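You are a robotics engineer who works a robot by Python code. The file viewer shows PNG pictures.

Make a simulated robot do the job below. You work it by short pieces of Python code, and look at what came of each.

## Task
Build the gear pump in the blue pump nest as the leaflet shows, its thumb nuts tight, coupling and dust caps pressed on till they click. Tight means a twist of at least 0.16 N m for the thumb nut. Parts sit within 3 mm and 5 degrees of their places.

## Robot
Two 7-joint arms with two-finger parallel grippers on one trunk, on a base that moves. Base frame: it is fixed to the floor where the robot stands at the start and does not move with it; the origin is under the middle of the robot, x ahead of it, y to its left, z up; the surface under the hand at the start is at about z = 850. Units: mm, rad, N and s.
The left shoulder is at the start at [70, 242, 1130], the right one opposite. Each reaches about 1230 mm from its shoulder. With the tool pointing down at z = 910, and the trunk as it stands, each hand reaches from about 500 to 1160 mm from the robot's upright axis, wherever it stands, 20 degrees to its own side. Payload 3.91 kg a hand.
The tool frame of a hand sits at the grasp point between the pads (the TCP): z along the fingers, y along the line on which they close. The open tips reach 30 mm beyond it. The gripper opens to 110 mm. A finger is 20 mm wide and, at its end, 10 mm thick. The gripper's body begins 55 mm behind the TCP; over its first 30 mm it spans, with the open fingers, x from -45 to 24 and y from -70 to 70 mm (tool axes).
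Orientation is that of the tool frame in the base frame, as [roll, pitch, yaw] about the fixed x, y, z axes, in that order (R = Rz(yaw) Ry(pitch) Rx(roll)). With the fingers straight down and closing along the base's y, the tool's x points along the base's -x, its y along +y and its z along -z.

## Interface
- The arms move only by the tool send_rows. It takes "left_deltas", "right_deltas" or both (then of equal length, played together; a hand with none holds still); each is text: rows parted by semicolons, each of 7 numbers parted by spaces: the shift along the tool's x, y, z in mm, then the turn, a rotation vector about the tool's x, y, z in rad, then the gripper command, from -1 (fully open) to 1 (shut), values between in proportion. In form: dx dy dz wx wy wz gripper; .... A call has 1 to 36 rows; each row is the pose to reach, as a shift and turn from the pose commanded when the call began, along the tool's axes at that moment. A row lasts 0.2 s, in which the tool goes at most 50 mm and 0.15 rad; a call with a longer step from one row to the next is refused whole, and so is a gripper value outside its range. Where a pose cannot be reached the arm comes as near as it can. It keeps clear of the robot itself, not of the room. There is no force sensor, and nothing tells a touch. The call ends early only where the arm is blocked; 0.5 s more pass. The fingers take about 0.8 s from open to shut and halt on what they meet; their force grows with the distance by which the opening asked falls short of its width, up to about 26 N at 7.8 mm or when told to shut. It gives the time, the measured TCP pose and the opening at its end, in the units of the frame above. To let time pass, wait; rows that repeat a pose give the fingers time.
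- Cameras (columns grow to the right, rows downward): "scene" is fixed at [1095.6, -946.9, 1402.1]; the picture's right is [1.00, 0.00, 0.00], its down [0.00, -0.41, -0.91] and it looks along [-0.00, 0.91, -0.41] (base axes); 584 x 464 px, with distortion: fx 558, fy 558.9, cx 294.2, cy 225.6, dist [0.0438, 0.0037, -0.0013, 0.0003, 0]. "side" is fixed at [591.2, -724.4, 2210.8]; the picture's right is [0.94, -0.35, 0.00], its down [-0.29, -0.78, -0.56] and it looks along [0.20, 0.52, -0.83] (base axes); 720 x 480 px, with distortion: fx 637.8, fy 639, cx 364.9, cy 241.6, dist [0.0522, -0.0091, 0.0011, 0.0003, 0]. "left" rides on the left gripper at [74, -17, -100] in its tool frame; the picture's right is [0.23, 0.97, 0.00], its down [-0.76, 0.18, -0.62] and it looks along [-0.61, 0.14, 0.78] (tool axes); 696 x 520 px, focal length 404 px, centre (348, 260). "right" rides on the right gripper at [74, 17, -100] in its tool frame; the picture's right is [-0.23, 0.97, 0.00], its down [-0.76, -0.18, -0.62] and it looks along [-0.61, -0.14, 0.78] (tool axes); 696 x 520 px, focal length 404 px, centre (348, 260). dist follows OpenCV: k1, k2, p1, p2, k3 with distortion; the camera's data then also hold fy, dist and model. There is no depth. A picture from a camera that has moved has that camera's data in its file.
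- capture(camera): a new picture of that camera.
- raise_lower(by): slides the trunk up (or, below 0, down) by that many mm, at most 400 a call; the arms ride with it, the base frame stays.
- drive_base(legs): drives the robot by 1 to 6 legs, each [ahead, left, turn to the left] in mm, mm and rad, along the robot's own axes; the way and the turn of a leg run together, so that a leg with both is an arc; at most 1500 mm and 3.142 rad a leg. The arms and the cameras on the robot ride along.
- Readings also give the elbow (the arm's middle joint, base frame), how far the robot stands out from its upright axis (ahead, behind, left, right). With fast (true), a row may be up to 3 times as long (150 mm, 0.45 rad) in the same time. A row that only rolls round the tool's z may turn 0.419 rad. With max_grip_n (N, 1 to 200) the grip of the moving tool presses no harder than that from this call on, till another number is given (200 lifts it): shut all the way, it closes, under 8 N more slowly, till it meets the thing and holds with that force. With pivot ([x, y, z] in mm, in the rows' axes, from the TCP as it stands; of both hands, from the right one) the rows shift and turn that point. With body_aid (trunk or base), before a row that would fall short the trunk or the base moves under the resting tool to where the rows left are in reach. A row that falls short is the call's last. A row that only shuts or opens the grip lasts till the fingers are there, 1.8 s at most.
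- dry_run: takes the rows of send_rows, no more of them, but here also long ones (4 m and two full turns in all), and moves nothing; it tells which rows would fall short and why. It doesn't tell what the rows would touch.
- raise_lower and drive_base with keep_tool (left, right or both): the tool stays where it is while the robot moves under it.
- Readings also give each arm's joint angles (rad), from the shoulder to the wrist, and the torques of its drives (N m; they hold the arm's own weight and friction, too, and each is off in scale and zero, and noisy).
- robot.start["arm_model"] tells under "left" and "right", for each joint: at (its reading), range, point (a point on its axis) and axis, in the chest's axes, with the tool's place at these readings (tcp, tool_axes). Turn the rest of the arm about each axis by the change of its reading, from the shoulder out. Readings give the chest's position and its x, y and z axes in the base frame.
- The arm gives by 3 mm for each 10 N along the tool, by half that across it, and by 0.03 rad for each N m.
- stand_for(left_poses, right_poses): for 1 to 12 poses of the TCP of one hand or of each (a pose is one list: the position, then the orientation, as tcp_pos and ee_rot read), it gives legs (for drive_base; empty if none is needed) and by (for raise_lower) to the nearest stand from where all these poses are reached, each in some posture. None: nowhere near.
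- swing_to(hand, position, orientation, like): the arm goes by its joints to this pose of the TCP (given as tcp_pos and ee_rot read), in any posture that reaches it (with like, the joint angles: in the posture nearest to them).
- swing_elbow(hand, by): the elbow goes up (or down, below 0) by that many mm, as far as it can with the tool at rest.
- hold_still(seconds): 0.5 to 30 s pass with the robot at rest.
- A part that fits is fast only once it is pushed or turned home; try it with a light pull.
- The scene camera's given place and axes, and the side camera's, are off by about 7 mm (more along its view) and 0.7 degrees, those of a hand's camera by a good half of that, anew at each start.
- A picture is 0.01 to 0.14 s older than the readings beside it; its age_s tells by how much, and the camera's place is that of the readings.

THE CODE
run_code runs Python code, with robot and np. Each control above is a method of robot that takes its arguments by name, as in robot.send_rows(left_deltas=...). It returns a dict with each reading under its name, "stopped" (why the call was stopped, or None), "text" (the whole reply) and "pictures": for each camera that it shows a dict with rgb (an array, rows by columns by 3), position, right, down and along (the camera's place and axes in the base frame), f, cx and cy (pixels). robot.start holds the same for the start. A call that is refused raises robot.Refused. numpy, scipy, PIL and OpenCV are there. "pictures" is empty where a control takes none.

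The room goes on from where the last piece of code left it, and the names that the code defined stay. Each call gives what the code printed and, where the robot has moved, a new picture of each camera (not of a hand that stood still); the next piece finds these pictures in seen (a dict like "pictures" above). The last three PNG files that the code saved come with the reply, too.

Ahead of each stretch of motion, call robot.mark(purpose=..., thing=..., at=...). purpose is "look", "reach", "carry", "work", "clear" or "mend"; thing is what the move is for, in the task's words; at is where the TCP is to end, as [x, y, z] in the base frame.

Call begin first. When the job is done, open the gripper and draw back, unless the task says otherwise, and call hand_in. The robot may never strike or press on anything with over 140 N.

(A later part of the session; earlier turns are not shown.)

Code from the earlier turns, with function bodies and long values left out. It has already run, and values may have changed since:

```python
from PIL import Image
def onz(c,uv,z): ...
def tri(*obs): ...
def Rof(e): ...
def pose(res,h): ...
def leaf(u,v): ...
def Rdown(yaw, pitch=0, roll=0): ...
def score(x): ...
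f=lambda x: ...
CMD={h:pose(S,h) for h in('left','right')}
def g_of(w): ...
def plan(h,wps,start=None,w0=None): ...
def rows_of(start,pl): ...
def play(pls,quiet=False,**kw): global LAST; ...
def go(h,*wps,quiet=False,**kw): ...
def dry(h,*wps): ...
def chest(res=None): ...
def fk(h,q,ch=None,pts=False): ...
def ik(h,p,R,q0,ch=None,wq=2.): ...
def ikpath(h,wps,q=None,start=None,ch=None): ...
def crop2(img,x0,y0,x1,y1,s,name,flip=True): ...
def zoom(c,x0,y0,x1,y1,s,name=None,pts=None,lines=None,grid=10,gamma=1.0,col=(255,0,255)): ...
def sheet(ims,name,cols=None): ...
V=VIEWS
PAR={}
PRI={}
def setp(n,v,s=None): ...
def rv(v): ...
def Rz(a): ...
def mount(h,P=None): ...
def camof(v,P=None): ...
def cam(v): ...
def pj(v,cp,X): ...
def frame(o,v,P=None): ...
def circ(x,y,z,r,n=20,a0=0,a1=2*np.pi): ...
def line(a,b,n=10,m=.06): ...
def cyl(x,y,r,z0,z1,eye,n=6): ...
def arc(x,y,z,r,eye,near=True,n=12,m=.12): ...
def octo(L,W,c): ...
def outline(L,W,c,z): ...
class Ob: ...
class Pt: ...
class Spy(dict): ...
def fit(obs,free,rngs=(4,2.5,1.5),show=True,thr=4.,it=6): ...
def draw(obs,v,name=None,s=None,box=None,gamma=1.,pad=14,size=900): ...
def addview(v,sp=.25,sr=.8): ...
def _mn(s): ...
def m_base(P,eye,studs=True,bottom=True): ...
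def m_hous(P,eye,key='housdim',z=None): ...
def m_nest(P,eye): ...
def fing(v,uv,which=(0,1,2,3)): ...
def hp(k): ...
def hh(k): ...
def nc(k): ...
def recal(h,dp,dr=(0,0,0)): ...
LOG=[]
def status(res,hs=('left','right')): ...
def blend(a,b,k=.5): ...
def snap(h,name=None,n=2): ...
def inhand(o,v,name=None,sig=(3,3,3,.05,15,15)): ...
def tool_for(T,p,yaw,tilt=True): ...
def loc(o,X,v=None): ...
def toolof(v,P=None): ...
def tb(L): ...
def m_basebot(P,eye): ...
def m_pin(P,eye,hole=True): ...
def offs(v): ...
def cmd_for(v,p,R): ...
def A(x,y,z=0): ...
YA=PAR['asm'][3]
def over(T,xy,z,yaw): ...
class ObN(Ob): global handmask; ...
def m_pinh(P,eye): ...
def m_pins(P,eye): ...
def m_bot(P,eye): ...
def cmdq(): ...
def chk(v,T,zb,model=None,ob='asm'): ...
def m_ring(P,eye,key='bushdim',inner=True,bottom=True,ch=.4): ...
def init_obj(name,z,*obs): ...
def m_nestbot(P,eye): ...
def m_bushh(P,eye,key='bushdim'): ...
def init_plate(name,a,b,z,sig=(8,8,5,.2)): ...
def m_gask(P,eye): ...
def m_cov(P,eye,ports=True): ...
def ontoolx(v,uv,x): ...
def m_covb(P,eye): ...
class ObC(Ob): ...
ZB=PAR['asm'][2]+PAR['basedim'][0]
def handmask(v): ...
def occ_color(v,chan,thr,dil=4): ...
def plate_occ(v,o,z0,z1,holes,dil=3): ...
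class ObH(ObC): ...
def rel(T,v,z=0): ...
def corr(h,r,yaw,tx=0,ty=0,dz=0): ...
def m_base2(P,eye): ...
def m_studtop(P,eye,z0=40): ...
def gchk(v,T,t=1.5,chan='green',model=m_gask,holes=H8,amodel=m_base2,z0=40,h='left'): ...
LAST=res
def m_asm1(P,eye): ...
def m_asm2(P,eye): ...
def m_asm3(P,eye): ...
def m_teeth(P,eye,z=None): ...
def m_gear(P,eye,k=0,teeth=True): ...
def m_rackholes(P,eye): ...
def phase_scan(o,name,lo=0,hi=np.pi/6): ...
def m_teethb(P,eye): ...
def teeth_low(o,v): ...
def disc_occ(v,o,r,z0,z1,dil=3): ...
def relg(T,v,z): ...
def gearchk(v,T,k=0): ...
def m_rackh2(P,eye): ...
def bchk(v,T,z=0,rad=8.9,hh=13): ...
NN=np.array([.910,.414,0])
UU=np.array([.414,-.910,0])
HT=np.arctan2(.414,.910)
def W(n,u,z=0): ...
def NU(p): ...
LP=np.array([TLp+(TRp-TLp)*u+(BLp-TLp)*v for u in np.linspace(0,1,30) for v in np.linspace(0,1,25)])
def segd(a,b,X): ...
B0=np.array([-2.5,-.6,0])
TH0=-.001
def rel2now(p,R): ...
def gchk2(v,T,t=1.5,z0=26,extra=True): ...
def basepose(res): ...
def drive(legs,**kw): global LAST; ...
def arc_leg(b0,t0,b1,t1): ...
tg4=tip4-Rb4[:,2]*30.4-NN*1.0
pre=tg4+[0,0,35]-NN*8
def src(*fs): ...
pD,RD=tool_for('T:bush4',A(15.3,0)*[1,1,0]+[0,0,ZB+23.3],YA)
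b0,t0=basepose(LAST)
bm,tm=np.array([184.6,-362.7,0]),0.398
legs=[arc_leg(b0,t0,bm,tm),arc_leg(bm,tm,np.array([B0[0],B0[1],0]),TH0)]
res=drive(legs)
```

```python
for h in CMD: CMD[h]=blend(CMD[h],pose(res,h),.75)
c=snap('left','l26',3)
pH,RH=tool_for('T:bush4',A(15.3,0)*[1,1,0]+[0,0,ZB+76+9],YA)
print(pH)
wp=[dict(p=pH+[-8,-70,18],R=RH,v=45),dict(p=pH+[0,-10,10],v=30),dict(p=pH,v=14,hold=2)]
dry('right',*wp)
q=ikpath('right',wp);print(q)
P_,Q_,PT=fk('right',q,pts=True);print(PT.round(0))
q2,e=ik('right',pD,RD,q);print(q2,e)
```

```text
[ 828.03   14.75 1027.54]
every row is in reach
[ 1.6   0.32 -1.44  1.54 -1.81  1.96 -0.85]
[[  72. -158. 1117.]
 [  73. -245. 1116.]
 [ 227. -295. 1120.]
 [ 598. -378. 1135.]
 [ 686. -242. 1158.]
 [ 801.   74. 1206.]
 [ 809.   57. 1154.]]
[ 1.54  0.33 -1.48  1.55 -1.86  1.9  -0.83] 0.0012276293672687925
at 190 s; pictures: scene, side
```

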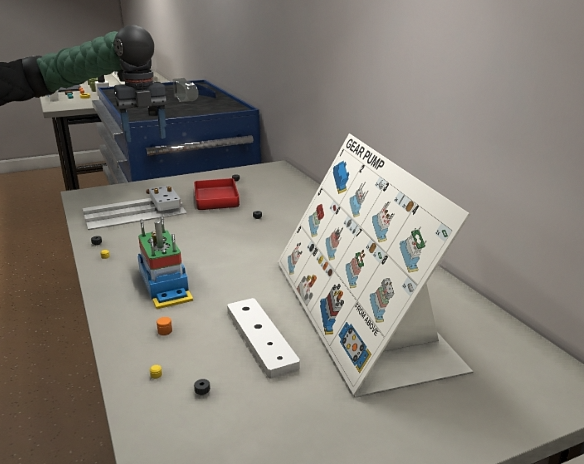

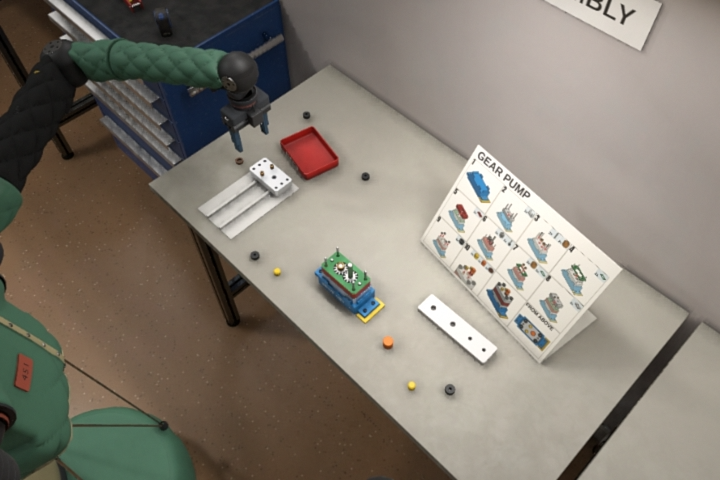

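```python
res=go('right',*wp)
c=snap('right','r52',3)
T='T:bush4'
e0=[ObN('r52',T,m_bushh)]
print(PAR[T])
fit(e0,[T],rngs=(3,2,1.5),show=False);print(PAR[T])
V['r52']['occ']=disc_occ('r52',T,8.9,0,13)
e=[Ob('r52','asm',m_studtop,z0=26),ObC('r52','g2',m_gask,'green')]
fit(e,['v_r52'],rngs=(8,4,2,1.5))
r,ph=relg(T,'r52',0)
draw(e+e0,'r52','a.png')
```

```text
right t=194.4 pos [ 823.5   16.8 1026.4] err [-4.53  2.05 -1.14] rot err mrad [-1.97 -2.83  3.36] w 17.0 q [ 1.82  0.34 -1.72  1.59 -1.59  1.75 -0.79]
[ -0.27   0.11 -37.41   0.     0.27 351.03]
[ -0.53   0.22 -37.03   0.     5.52 363.69]
v_r52 [-0.836, 0.619, 1.192, -0.061, 0.959, 0.495] +- [0.15, 0.19, 0.23, 1.32, 1.34, 1.05]
r52/asm n22 0.26 | r52/g2 n108 0.24
r52 T:bush4 in asm [12.18 -2.01 85.98] phase deg 0.2 tilt [11.53 -5.11] off [-3.1   1.64  0.62]
at 194 s; pictures: scene, right, side, a.png
```

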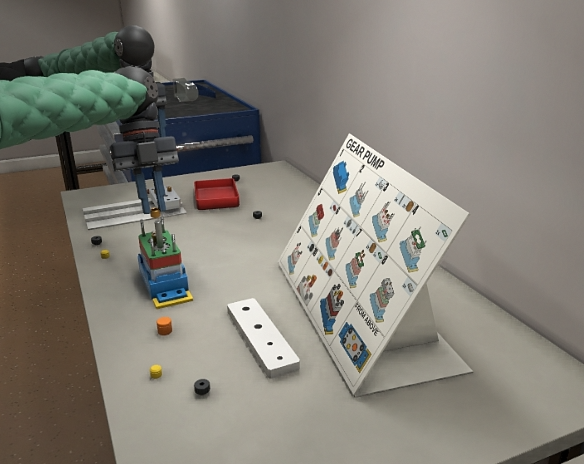

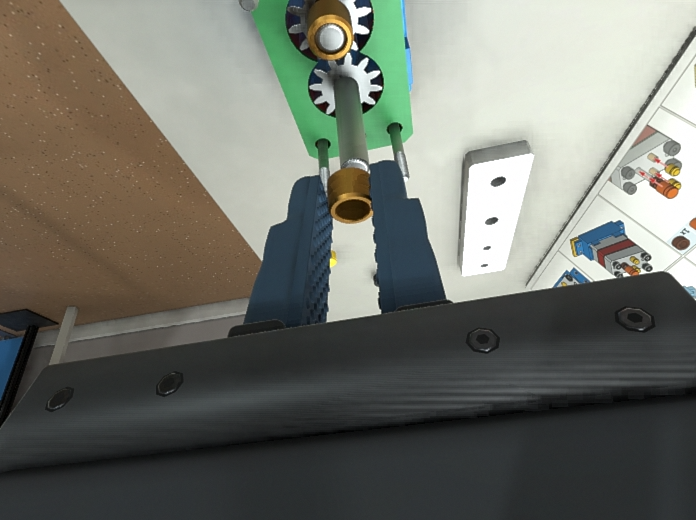

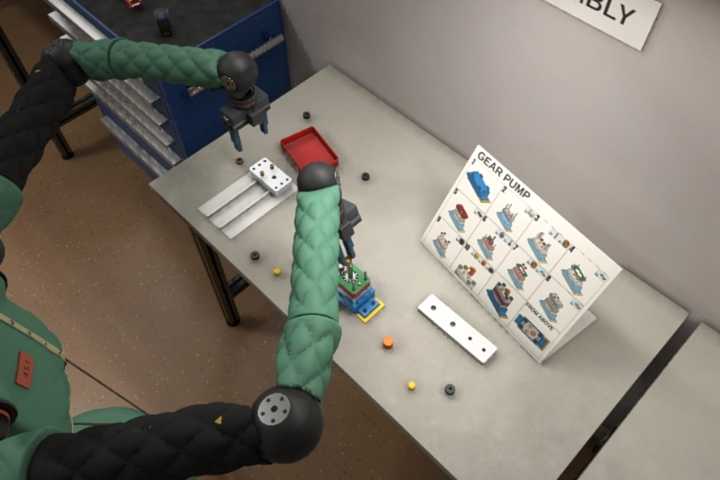

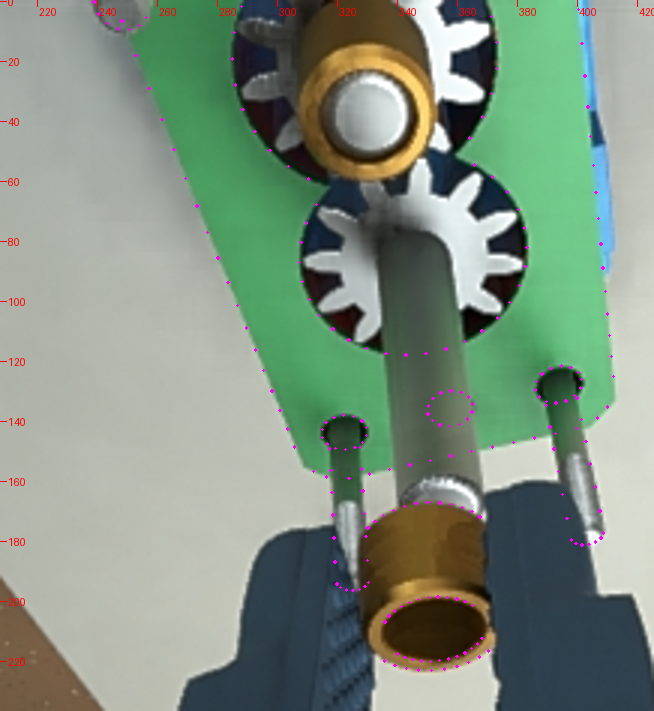

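```python
print(PAR['drive1'],PAR['idler1'],[k for k in PAR if 'dim' in k]);print({k:PAR[k] for k in PAR if 'dim' in k})
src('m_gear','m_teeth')
s=snap('scene','scene52',4);V['scene52']['tv']='r52'
ims=[zoom(V['r52'],320,135,390,230,9,grid=10),zoom(V['scene52'],135,195,180,265,12,grid=10)]
sheet(ims,'a.png')
```

```text
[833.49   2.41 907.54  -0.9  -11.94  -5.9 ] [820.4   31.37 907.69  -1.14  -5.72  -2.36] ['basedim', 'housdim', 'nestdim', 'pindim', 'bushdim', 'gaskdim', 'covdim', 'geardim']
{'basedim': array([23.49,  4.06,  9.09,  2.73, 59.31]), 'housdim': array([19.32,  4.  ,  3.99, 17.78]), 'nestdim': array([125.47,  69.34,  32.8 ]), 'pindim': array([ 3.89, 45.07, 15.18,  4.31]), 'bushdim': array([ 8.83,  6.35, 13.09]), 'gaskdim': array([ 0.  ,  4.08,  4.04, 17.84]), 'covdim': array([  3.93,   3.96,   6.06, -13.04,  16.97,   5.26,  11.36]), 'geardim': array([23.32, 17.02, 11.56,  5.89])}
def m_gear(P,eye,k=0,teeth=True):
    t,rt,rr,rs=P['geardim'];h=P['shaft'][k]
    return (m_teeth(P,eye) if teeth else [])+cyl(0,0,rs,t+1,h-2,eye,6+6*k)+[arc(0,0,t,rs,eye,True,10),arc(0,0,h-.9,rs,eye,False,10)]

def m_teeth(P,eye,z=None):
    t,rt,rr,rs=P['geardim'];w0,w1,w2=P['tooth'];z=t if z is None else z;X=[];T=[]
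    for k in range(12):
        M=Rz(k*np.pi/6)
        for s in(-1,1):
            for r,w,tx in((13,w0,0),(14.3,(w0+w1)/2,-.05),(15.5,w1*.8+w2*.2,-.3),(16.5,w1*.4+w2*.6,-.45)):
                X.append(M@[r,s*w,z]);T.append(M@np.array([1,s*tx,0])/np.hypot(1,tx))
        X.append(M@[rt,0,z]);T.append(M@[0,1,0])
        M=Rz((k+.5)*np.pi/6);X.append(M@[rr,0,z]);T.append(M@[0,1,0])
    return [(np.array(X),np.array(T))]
at 194 s; pictures: a.png
```

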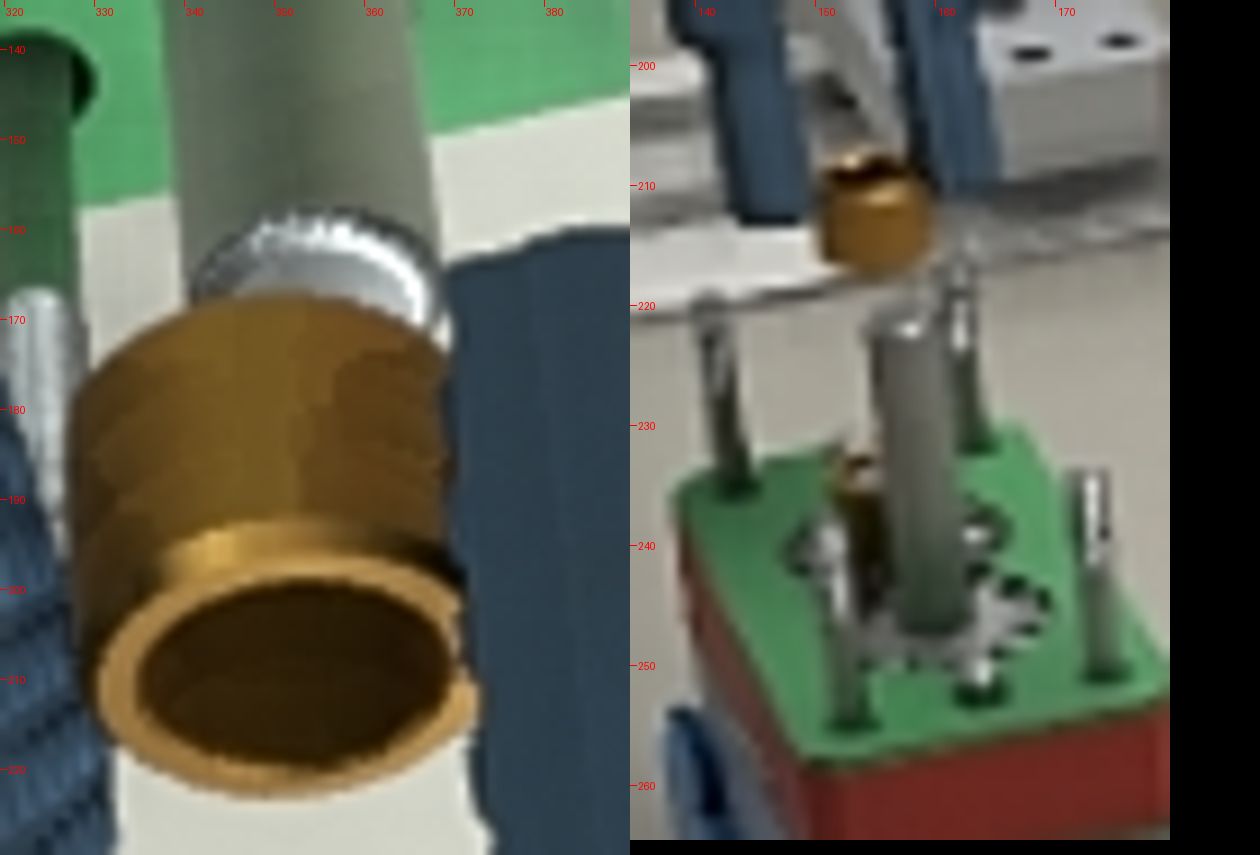

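```python
print(PAR['shaft'])
def m_shaft(P,eye):
    t,rt,rr,rs=P['geardim'];h=P['shaft'][1]
    return cyl(0,0,rs,t+3,h-2,eye,16)+[arc(0,0,t,rs,eye,True,10),arc(0,0,h-1.5,rs,eye,True,10)]
setp('drive2',PAR['drive1'].copy(),(.6,.6,.3,.02,8,8))
e=[Ob('r52','drive2',m_shaft),Ob('r52','drive2',m_teeth)]
draw(e,'r52','a.png',box=(300,40,400,200),s=6)
fit(e,['drive2'],rngs=(3,2,1.5))
draw(e,'r52','b.png',box=(300,40,400,200),s=6)
sheet([Image.open('a.png'),Image.open('b.png')],'c.png')
p,R=frame('drive2',None);print(loc('asm',p+R@[0,0,76]),loc('asm',p+R@[0,0,23]))
```

```text
[36.3 75.8 13. ]
drive2 [833.603, 2.764, 907.667, -0.896, -14.778, -4.701] +- [0.12, 0.23, 0.27, 0.0, 5.56, 2.72]
r52/drive2 n40 0.26 | r52/drive2 n104 0.35
[14.74  0.13 99.9 ] [15.55  0.03 46.91]
at 194 s; pictures: a.png, b.png, c.png
```

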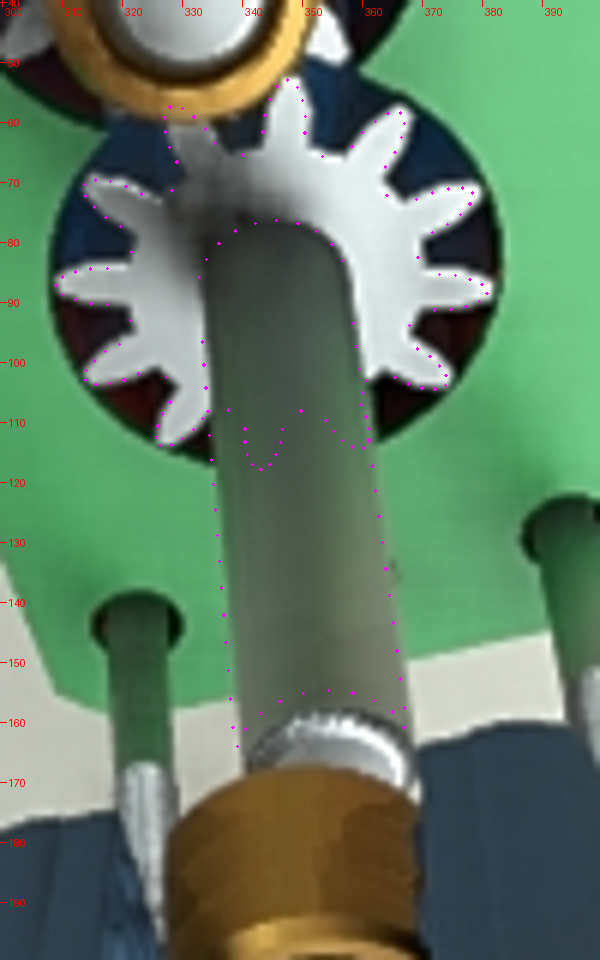

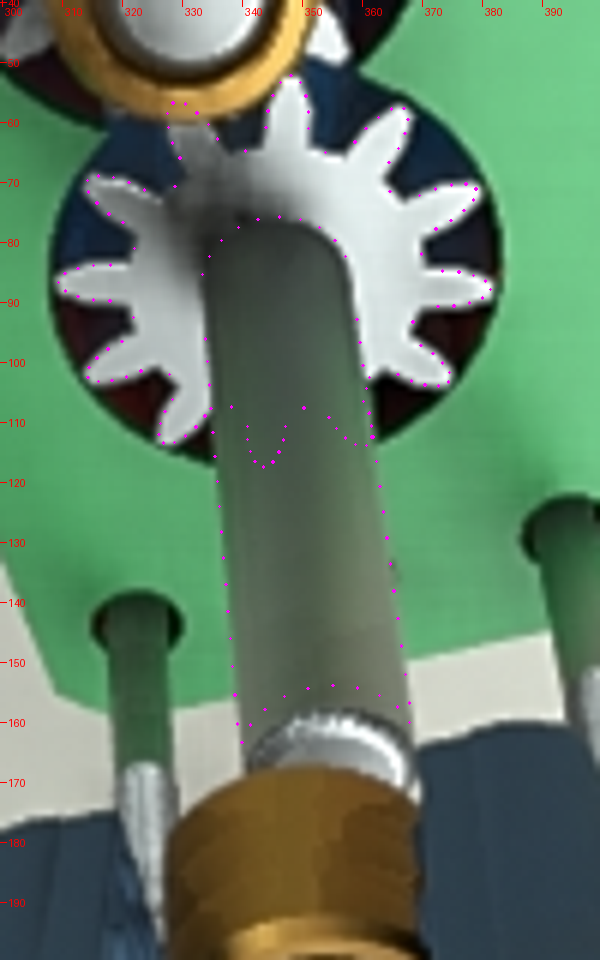

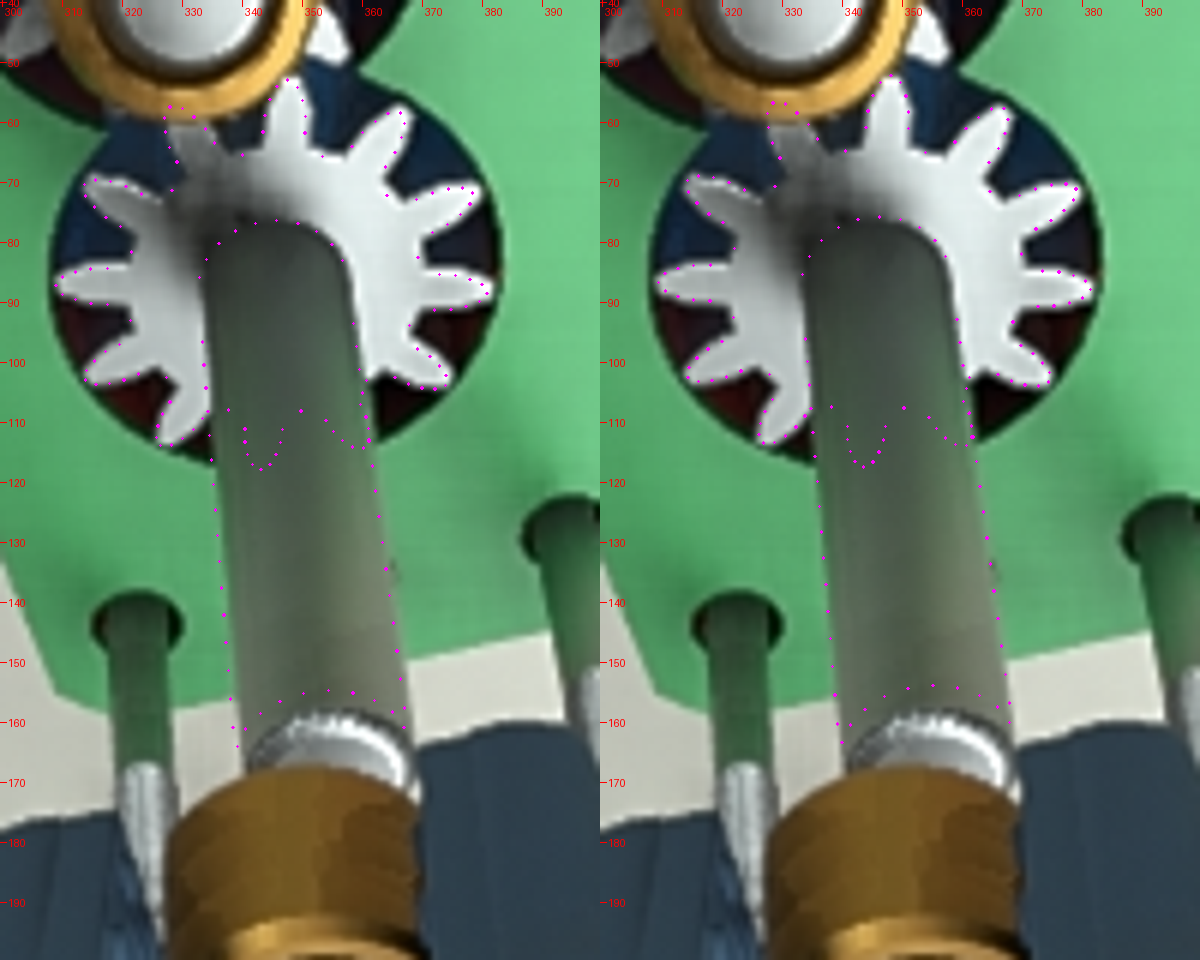

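```python
def b4chk(v):
    c=snap('right',v,3);T='T:bush4'
    e0=[ObN(v,T,m_bushh)];fit(e0,[T],rngs=(3,2,1.5),show=False);print(PAR[T])
    V[v]['occ']=disc_occ(v,T,8.9,0,13)
    e=[Ob(v,'asm',m_studtop,z0=26),ObC(v,'g2',m_gask,'green')]
    fit(e,['v_'+v],rngs=(8,4,2,1.5),show=False)
    r,ph=relg(T,v,0);return e+e0,r
w_=corr('right',r,0,15.5,.15,79.5-r[2]);w_.update(v=4,hold=2)
res=go('right',w_);cmdq()
e,r=b4chk('r53')
s=snap('scene','scene53',4);V['scene53']['tv']='r53'
draw(e+[Ob('r53','drive2',m_shaft)],'r53','a.png',box=(300,100,400,230),s=6)
sheet([Image.open('a.png'),zoom(V['scene53'],135,195,180,265,11,grid=10)],'a.png')
```

```text
right t=195.5 pos [ 830.4   14.1 1021.6] err [-0.98  1.47  0.53] rot err mrad [-2.82 -0.97  2.61] w 17.1 q [ 1.81  0.34 -1.73  1.58 -1.6   1.74 -0.8 ]
torques [50.79  0.92 22.15 -3.47 -0.01  0.67  0.1 ] [51.74  1.34 22.12 -3.    0.05  0.71  0.1 ]
[ -0.5    0.18 -37.08   0.     4.68 364.19]
r53 T:bush4 in asm [16.18  0.87 79.63] phase deg 0.2 tilt [11.9 -2.7] off [-2.1   1.41  0.79]
at 196 s; pictures: scene, right, side, a.png
```

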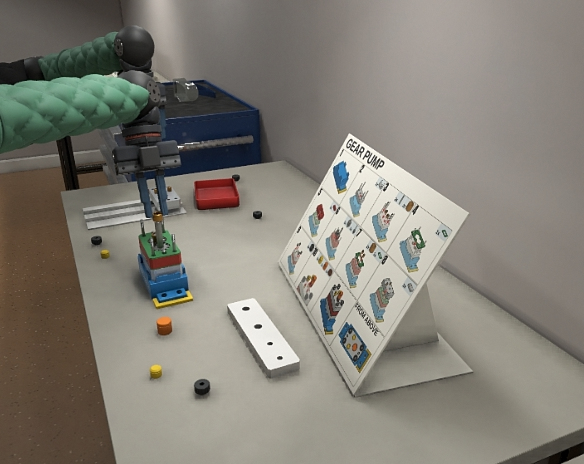

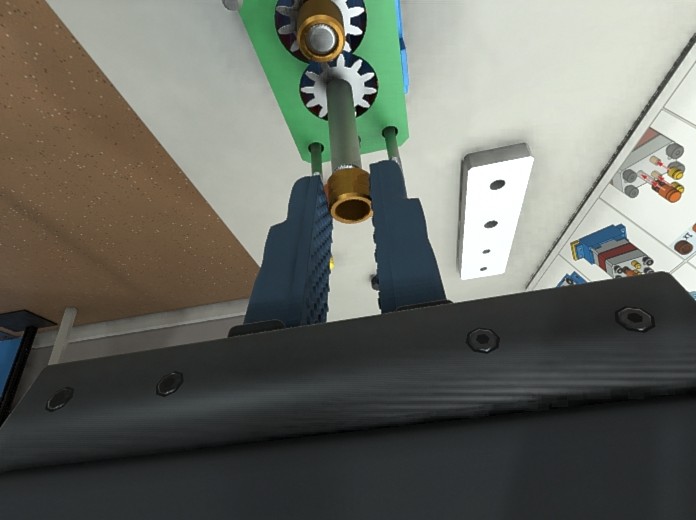

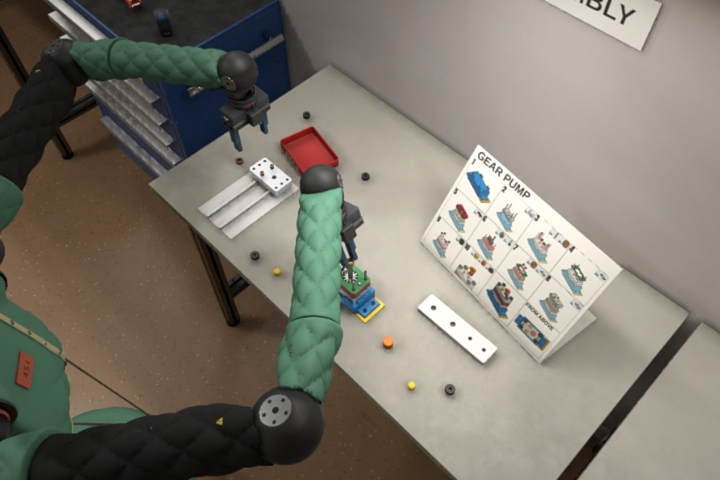

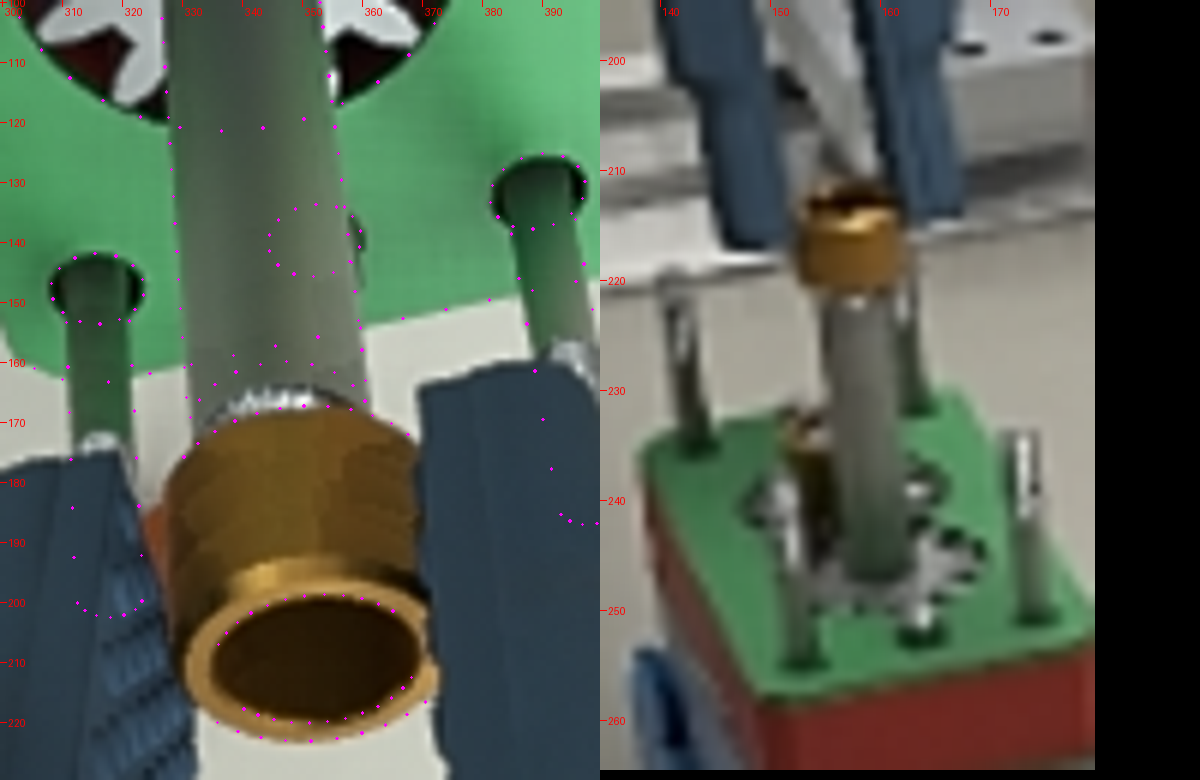

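```python
w1=corr('right',r,0,15.7,.25,-1.5);w1.update(n=1)
res=go('right',w1,dict(p=w1['p']+[0,0,-12],v=3,hold=1));cmdq()
e,r=b4chk('r54')
draw(e+[Ob('r54','drive2',m_shaft)],'r54','a.png',box=(300,100,400,230),s=6)
```

```text
right t=197.2 pos [ 829.6   14.4 1007.1] err [-1.01  1.6  -0.47] rot err mrad [-2.82 -0.97  2.61] w 17.1 q [ 1.8   0.34 -1.74  1.58 -1.61  1.73 -0.79]
torques [51.74  1.34 22.12 -3.    0.05  0.71  0.1 ] [51.39  0.58 21.92 -3.31 -0.21  0.67  0.12]
[ -0.46   0.14 -37.2    0.     0.79 356.25]
r54 T:bush4 in asm [15.79  0.63 66.11] phase deg 0.1 tilt [3.49 0.21] off [-1.74  1.58  0.86]
at 197 s; pictures: scene, right, side, a.png
```

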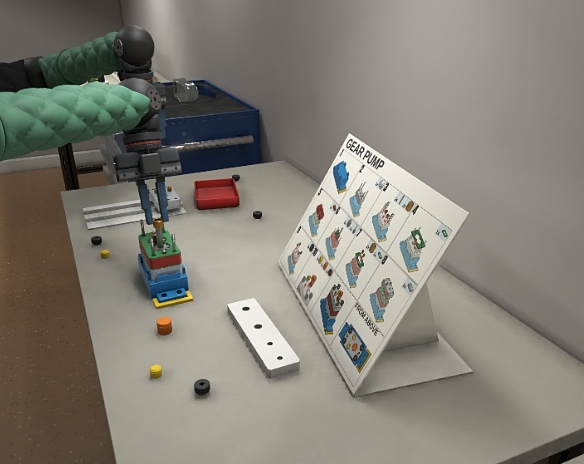

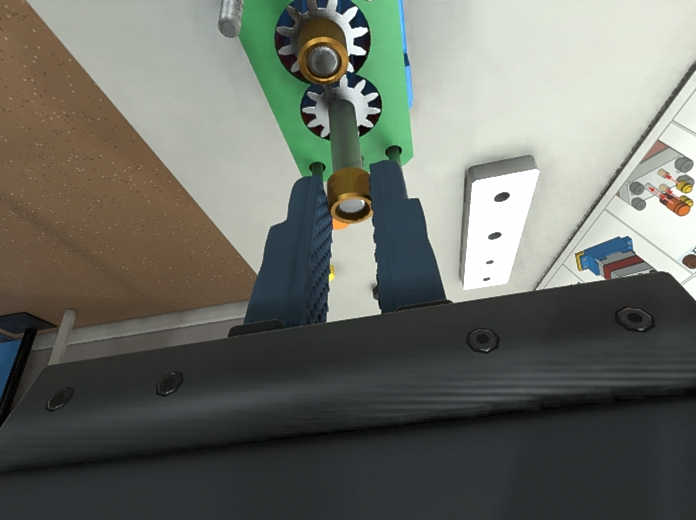

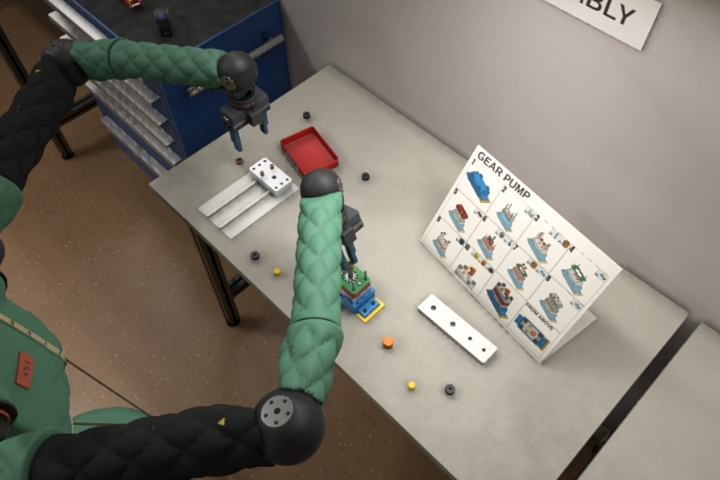

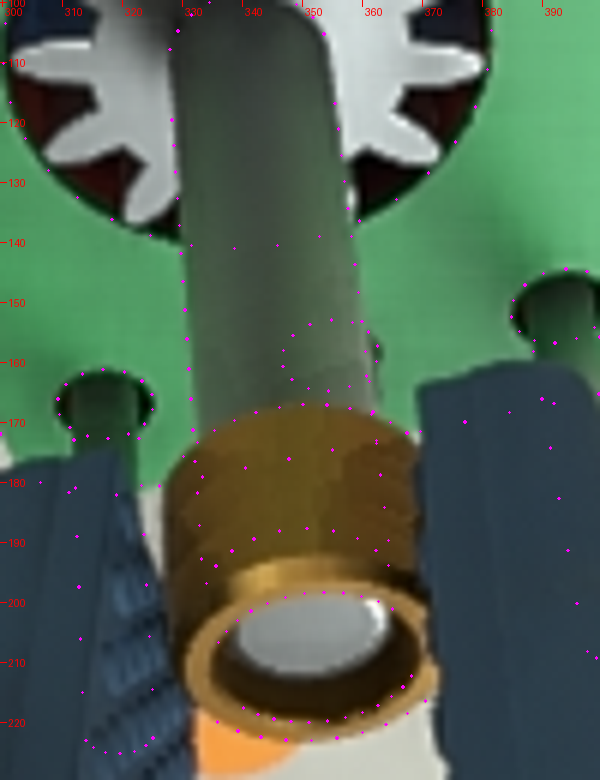

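```python
w1=corr('right',r,0,15.45,.25,28-r[2]);w1.update(v=9)
res=go('right',w1,dict(p=w1['p']+[0,0,-4.6],v=3,hold=1));cmdq()
e,r=b4chk('r55')
draw(e+[Ob('r55','drive2',m_shaft)],'r55','a.png',box=(260,80,440,320),s=4)
```

```text
right t=199.1 pos [827.2  14.4 964.7] err [-2.92  1.45 -0.16] rot err mrad [-3.78 -3.67  3.37] w 17.1 q [ 1.76  0.34 -1.76  1.59 -1.65  1.69 -0.77]
torques [51.39  0.58 21.92 -3.31 -0.21  0.67  0.12] [49.03  1.3  20.52 -2.59  0.04  0.66  0.04]
[ -0.62  -0.49 -37.81   0.     5.21 345.32]
r55 T:bush4 in asm [15.53 -1.08 23.35] phase deg 0.2 tilt [-8.48 -5.16] off [-2.42  1.29  1.42]
at 199 s; pictures: scene, right, side, a.png
```

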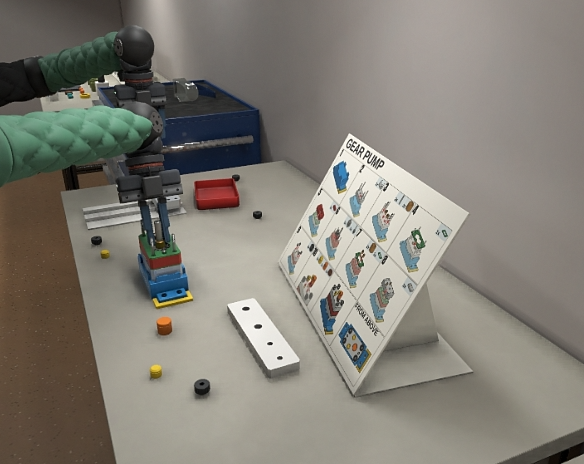

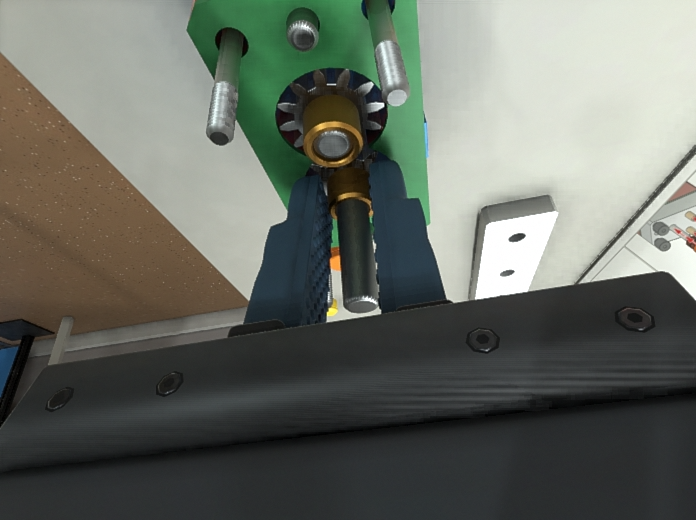

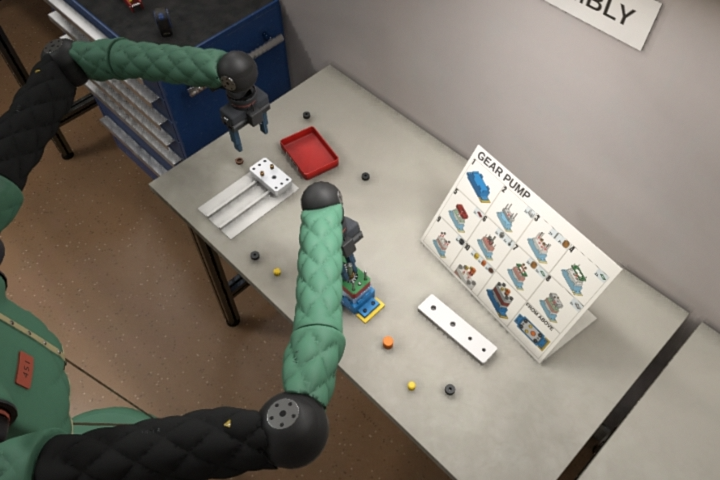

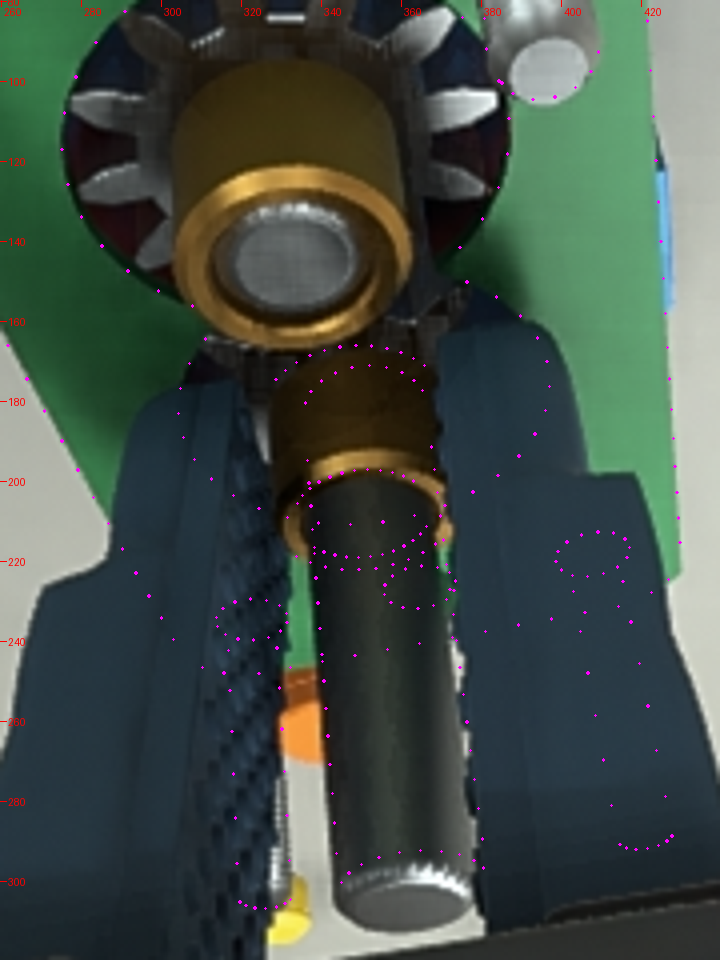

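```python
print(PAR['cover'],PRI['cover'],PAR['covt'],PAR['plate'],PAR['holes'])
e=[Ob('l26','cover',m_cov),Ob('l26','cover',m_covb)]
fit(e,['v_l26'],rngs=(8,4,2,1.5));print(offs('l26'))
draw(e,'l26','a.png')
print([k for k in PAR if not k.startswith('v_')])
ims=[]
for v in ['r8','r9','r28','r29','r35','r1','l0','l1','l25','l26']:
    for nm,X in dict(nut1=(954,-307),nut2=(641,186),nut3=(992,327),nut4=(912,607)).items():
        cp=camof(v);uv=pj(v,cp,np.array([[X[0],X[1],856.]]))[0]
        d=np.linalg.norm(cam(v)['position']-[X[0],X[1],856])
        if 0<uv[0]<696 and 0<uv[1]<330 and (np.array([X[0],X[1],856])-cam(v)['position'])@cam(v)['along']>0: print(v,nm,uv,d)
```

```text
[750.52 405.57 885.52  -1.15] (array([750.34, 405.15, 885.79,  -1.15]), array([8. , 8. , 5. , 0.2])) [22.02] [114.16  58.19   5.07] [46.01 19.5  15.3  46.  ]
v_l26 [-0.241, -0.261, 0.033, -0.631, 0.362, -0.227] +- [0.24, 0.23, 0.24, 1.29, 1.34, 0.94]
l26/cover n216 0.13 | l26/cover n13 0.16
(array([-0.01, -0.57,  0.07]), array([[ 1.,  0.,  0.],
       [-0.,  1.,  0.],
       [-0., -0.,  1.]]))
['m_left', 'm_right', 'm_scene', 'm_side', 'zt', 'plate', 'holes', 'basedim', 'housdim', 'nestdim', 'hous', 'base', 'nest', 'tip', 'T:base', 'tabs', 'T:base6', 'asm', 'pindim', 'pin1', 'pin2', 'T:pin1', 'pinlen', 'depth', 'T:pin2', 'bushdim', 'bush1', 'bush2', 'bush3', 'bush4', 'T:bush1', 'T:bush2', 'gask2', 'gask1', 'cover', 'gaskdim', 'covdim', 'covt', 'T:gask1', 'g1', 'T:hous', 'h1', 'geardim', 'tooth', 'shaft', 'idler', 'drive', 'T:idler', 'gearbot', 'idler1', 'rh2', 'T:drive', 'drive1', 'T:bush3', 'T:gask2', 'T:cover', 'g2', 'bush4r', 'bush4g', 'T:bush4', 'drive2']
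r8 nut1 [108.65 134.07] 262.1134205021746
r9 nut1 [ 29.14 168.14] 218.28021539202186
r28 nut1 [221.43 247.59] 368.3231944217304
r29 nut1 [160.16 321.96] 274.2629997604401
r1 nut3 [636.03 158.89] 426.71534098065837
l0 nut3 [185.77 281.9 ] 643.9672051396869
l0 nut4 [383.11 274.56] 589.822795185087
l1 nut2 [275.88 306.64] 341.71309039989234
l25 nut2 [130.52 220.87] 405.58484691626603
l25 nut3 [513.45 305.06] 456.4379848375376
l26 nut2 [127.22 221.81] 407.40706495549216
l26 nut3 [509.99 306.29] 455.96978438085
at 199 s; pictures: a.png
```

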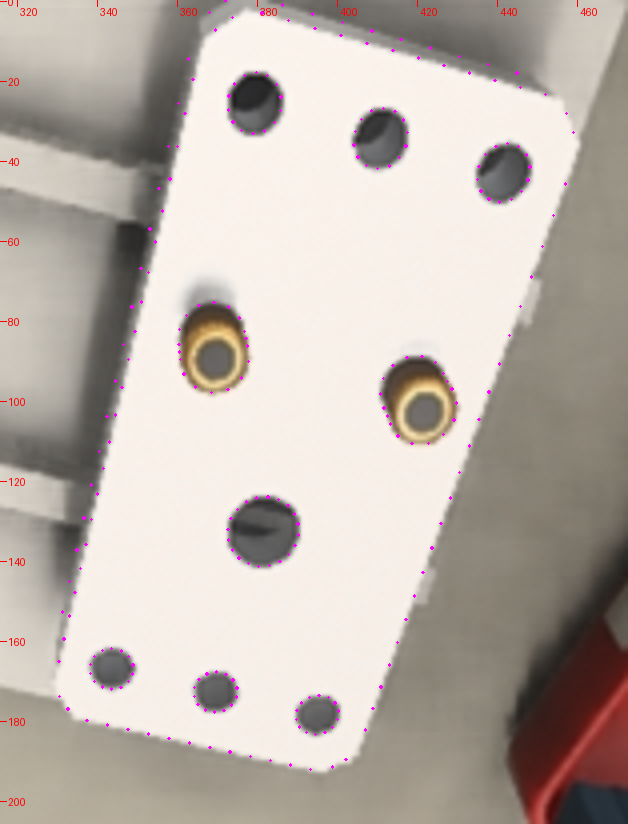

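```python
ims=[zoom(V['r8'],109-28,134-28,109+28,134+28,8,gamma=.5),zoom(V['r9'],0,168-28,56,168+28,8,gamma=.5),zoom(V['l26'],127-28,222-28,127+28,222+28,8,gamma=.5),zoom(V['r28'],221-28,247-28,221+28,247+28,8,gamma=.5),zoom(V['scene53'],202-14,387-14,202+14,387+14,16,gamma=.5),zoom(V['scene53'],96-14,241-14,96+14,241+14,16,gamma=.5)]
sheet(ims,'a.png',3)
s=snap('scene','scene55',6)
zoom(V['scene55'],290,260,410,390,8,'b.png')
```

```text
at 199 s; pictures: a.png, b.png
```

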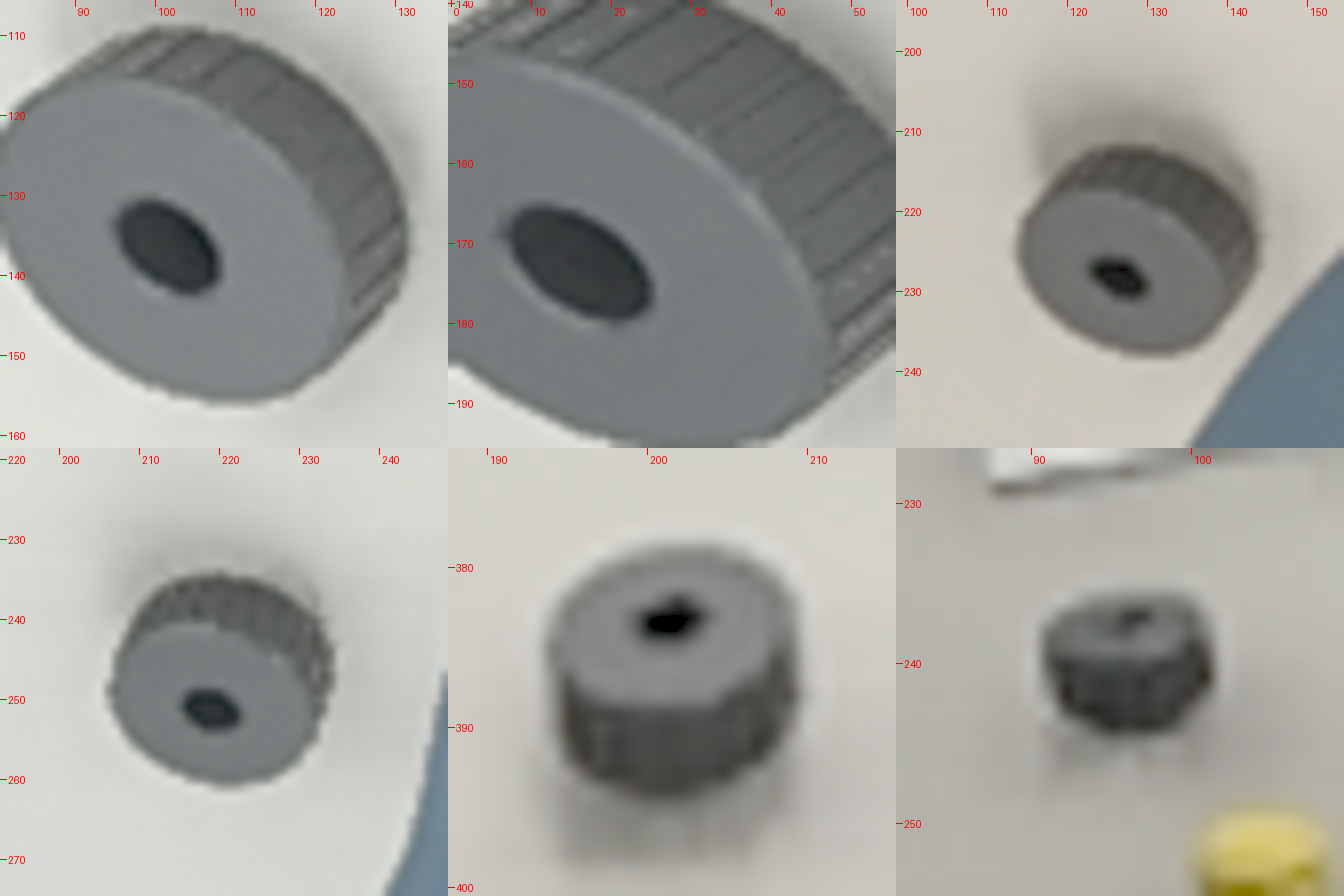

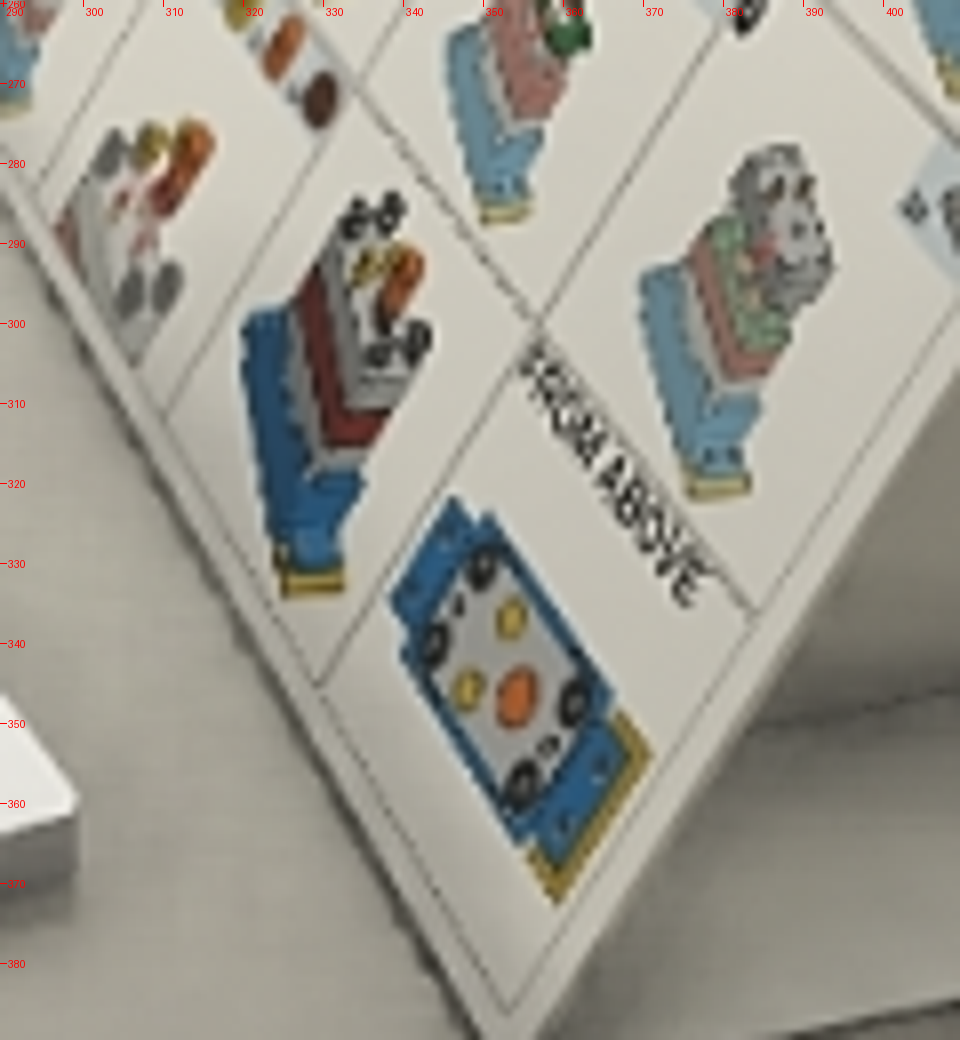

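```python
def m_nut(P,eye,low=True):
    ro,ri,h,z0=P['nutdim']
    return [arc(0,0,h-.3,ro,eye,False,14),circ(0,0,h,ri,12)]+cyl(0,0,ro,z0+1.5,h-1.5,eye,3)+([arc(0,0,z0+.3,ro,eye,True,12)] if low else [])
X,er=tri((cam('r8'),(101.5,136.5)),(cam('r9'),(16,172.5)),(cam('r28'),(219,251.2)),(cam('scene55'),(201.3,383.3)));print(X,er)
setp('nutdim',[11,2.8,X[2]-849.8,2],[2,1,3,3])
setp('nut1',[X[0],X[1],849.8,0],[8,8,1e-6,1e-6])
X2,er=tri((cam('l26'),(126.3,228.2)),(cam('scene55'),(96.3,237.3)));print(X2,er)
X2=onz(cam('l26'),(126.3,228.2),X[2])
setp('nut2',[X2[0],X2[1],849.8,0],[8,8,1e-6,1e-6])
e=[ObN(v,'nut1',m_nut) for v in ('r8','r9','r28','scene55')]+[ObN(v,'nut2',m_nut) for v in ('l26','l25','scene55')]
fit(e,['nut1','nut2','nutdim'],rngs=(4,2.5,1.5))
ims=[]
for v,o in (('r8','nut1'),('r9','nut1'),('r28','nut1'),('scene55','nut1'),('l26','nut2'),('scene55','nut2')):
    draw([ObN(v,o,m_nut)],v,'t.png',gamma=.5,size=440,pad=8);ims.append(Image.open('t.png').copy())
sheet(ims,'a.png',3)
```

```text
[ 953.14 -305.2   863.85] [0.1, 0.1, 0.4, 0.3]
[644.22 186.62 864.11] [0.7, 0.7]
nut1 [953.168, -305.381, 849.8, 0.0] +- [0.05, 0.12, 0.0, 0.0]
nut2 [643.971, 186.135, 849.8, 0.0] +- [0.1, 0.17, 0.0, 0.0]
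nutdim [11.028, 3.114, 13.877, 3.731] +- [0.06, 0.06, 0.14, 0.18]
r8/nut1 n44 0.09 | r9/nut1 n35 0.17 | r28/nut1 n44 0.28 | scene55/nut1 n44 0.09 | l26/nut2 n44 0.24 | l25/nut2 n44 0.27 | scene55/nut2 n44 0.19
at 199 s; pictures: t.png, a.png
```

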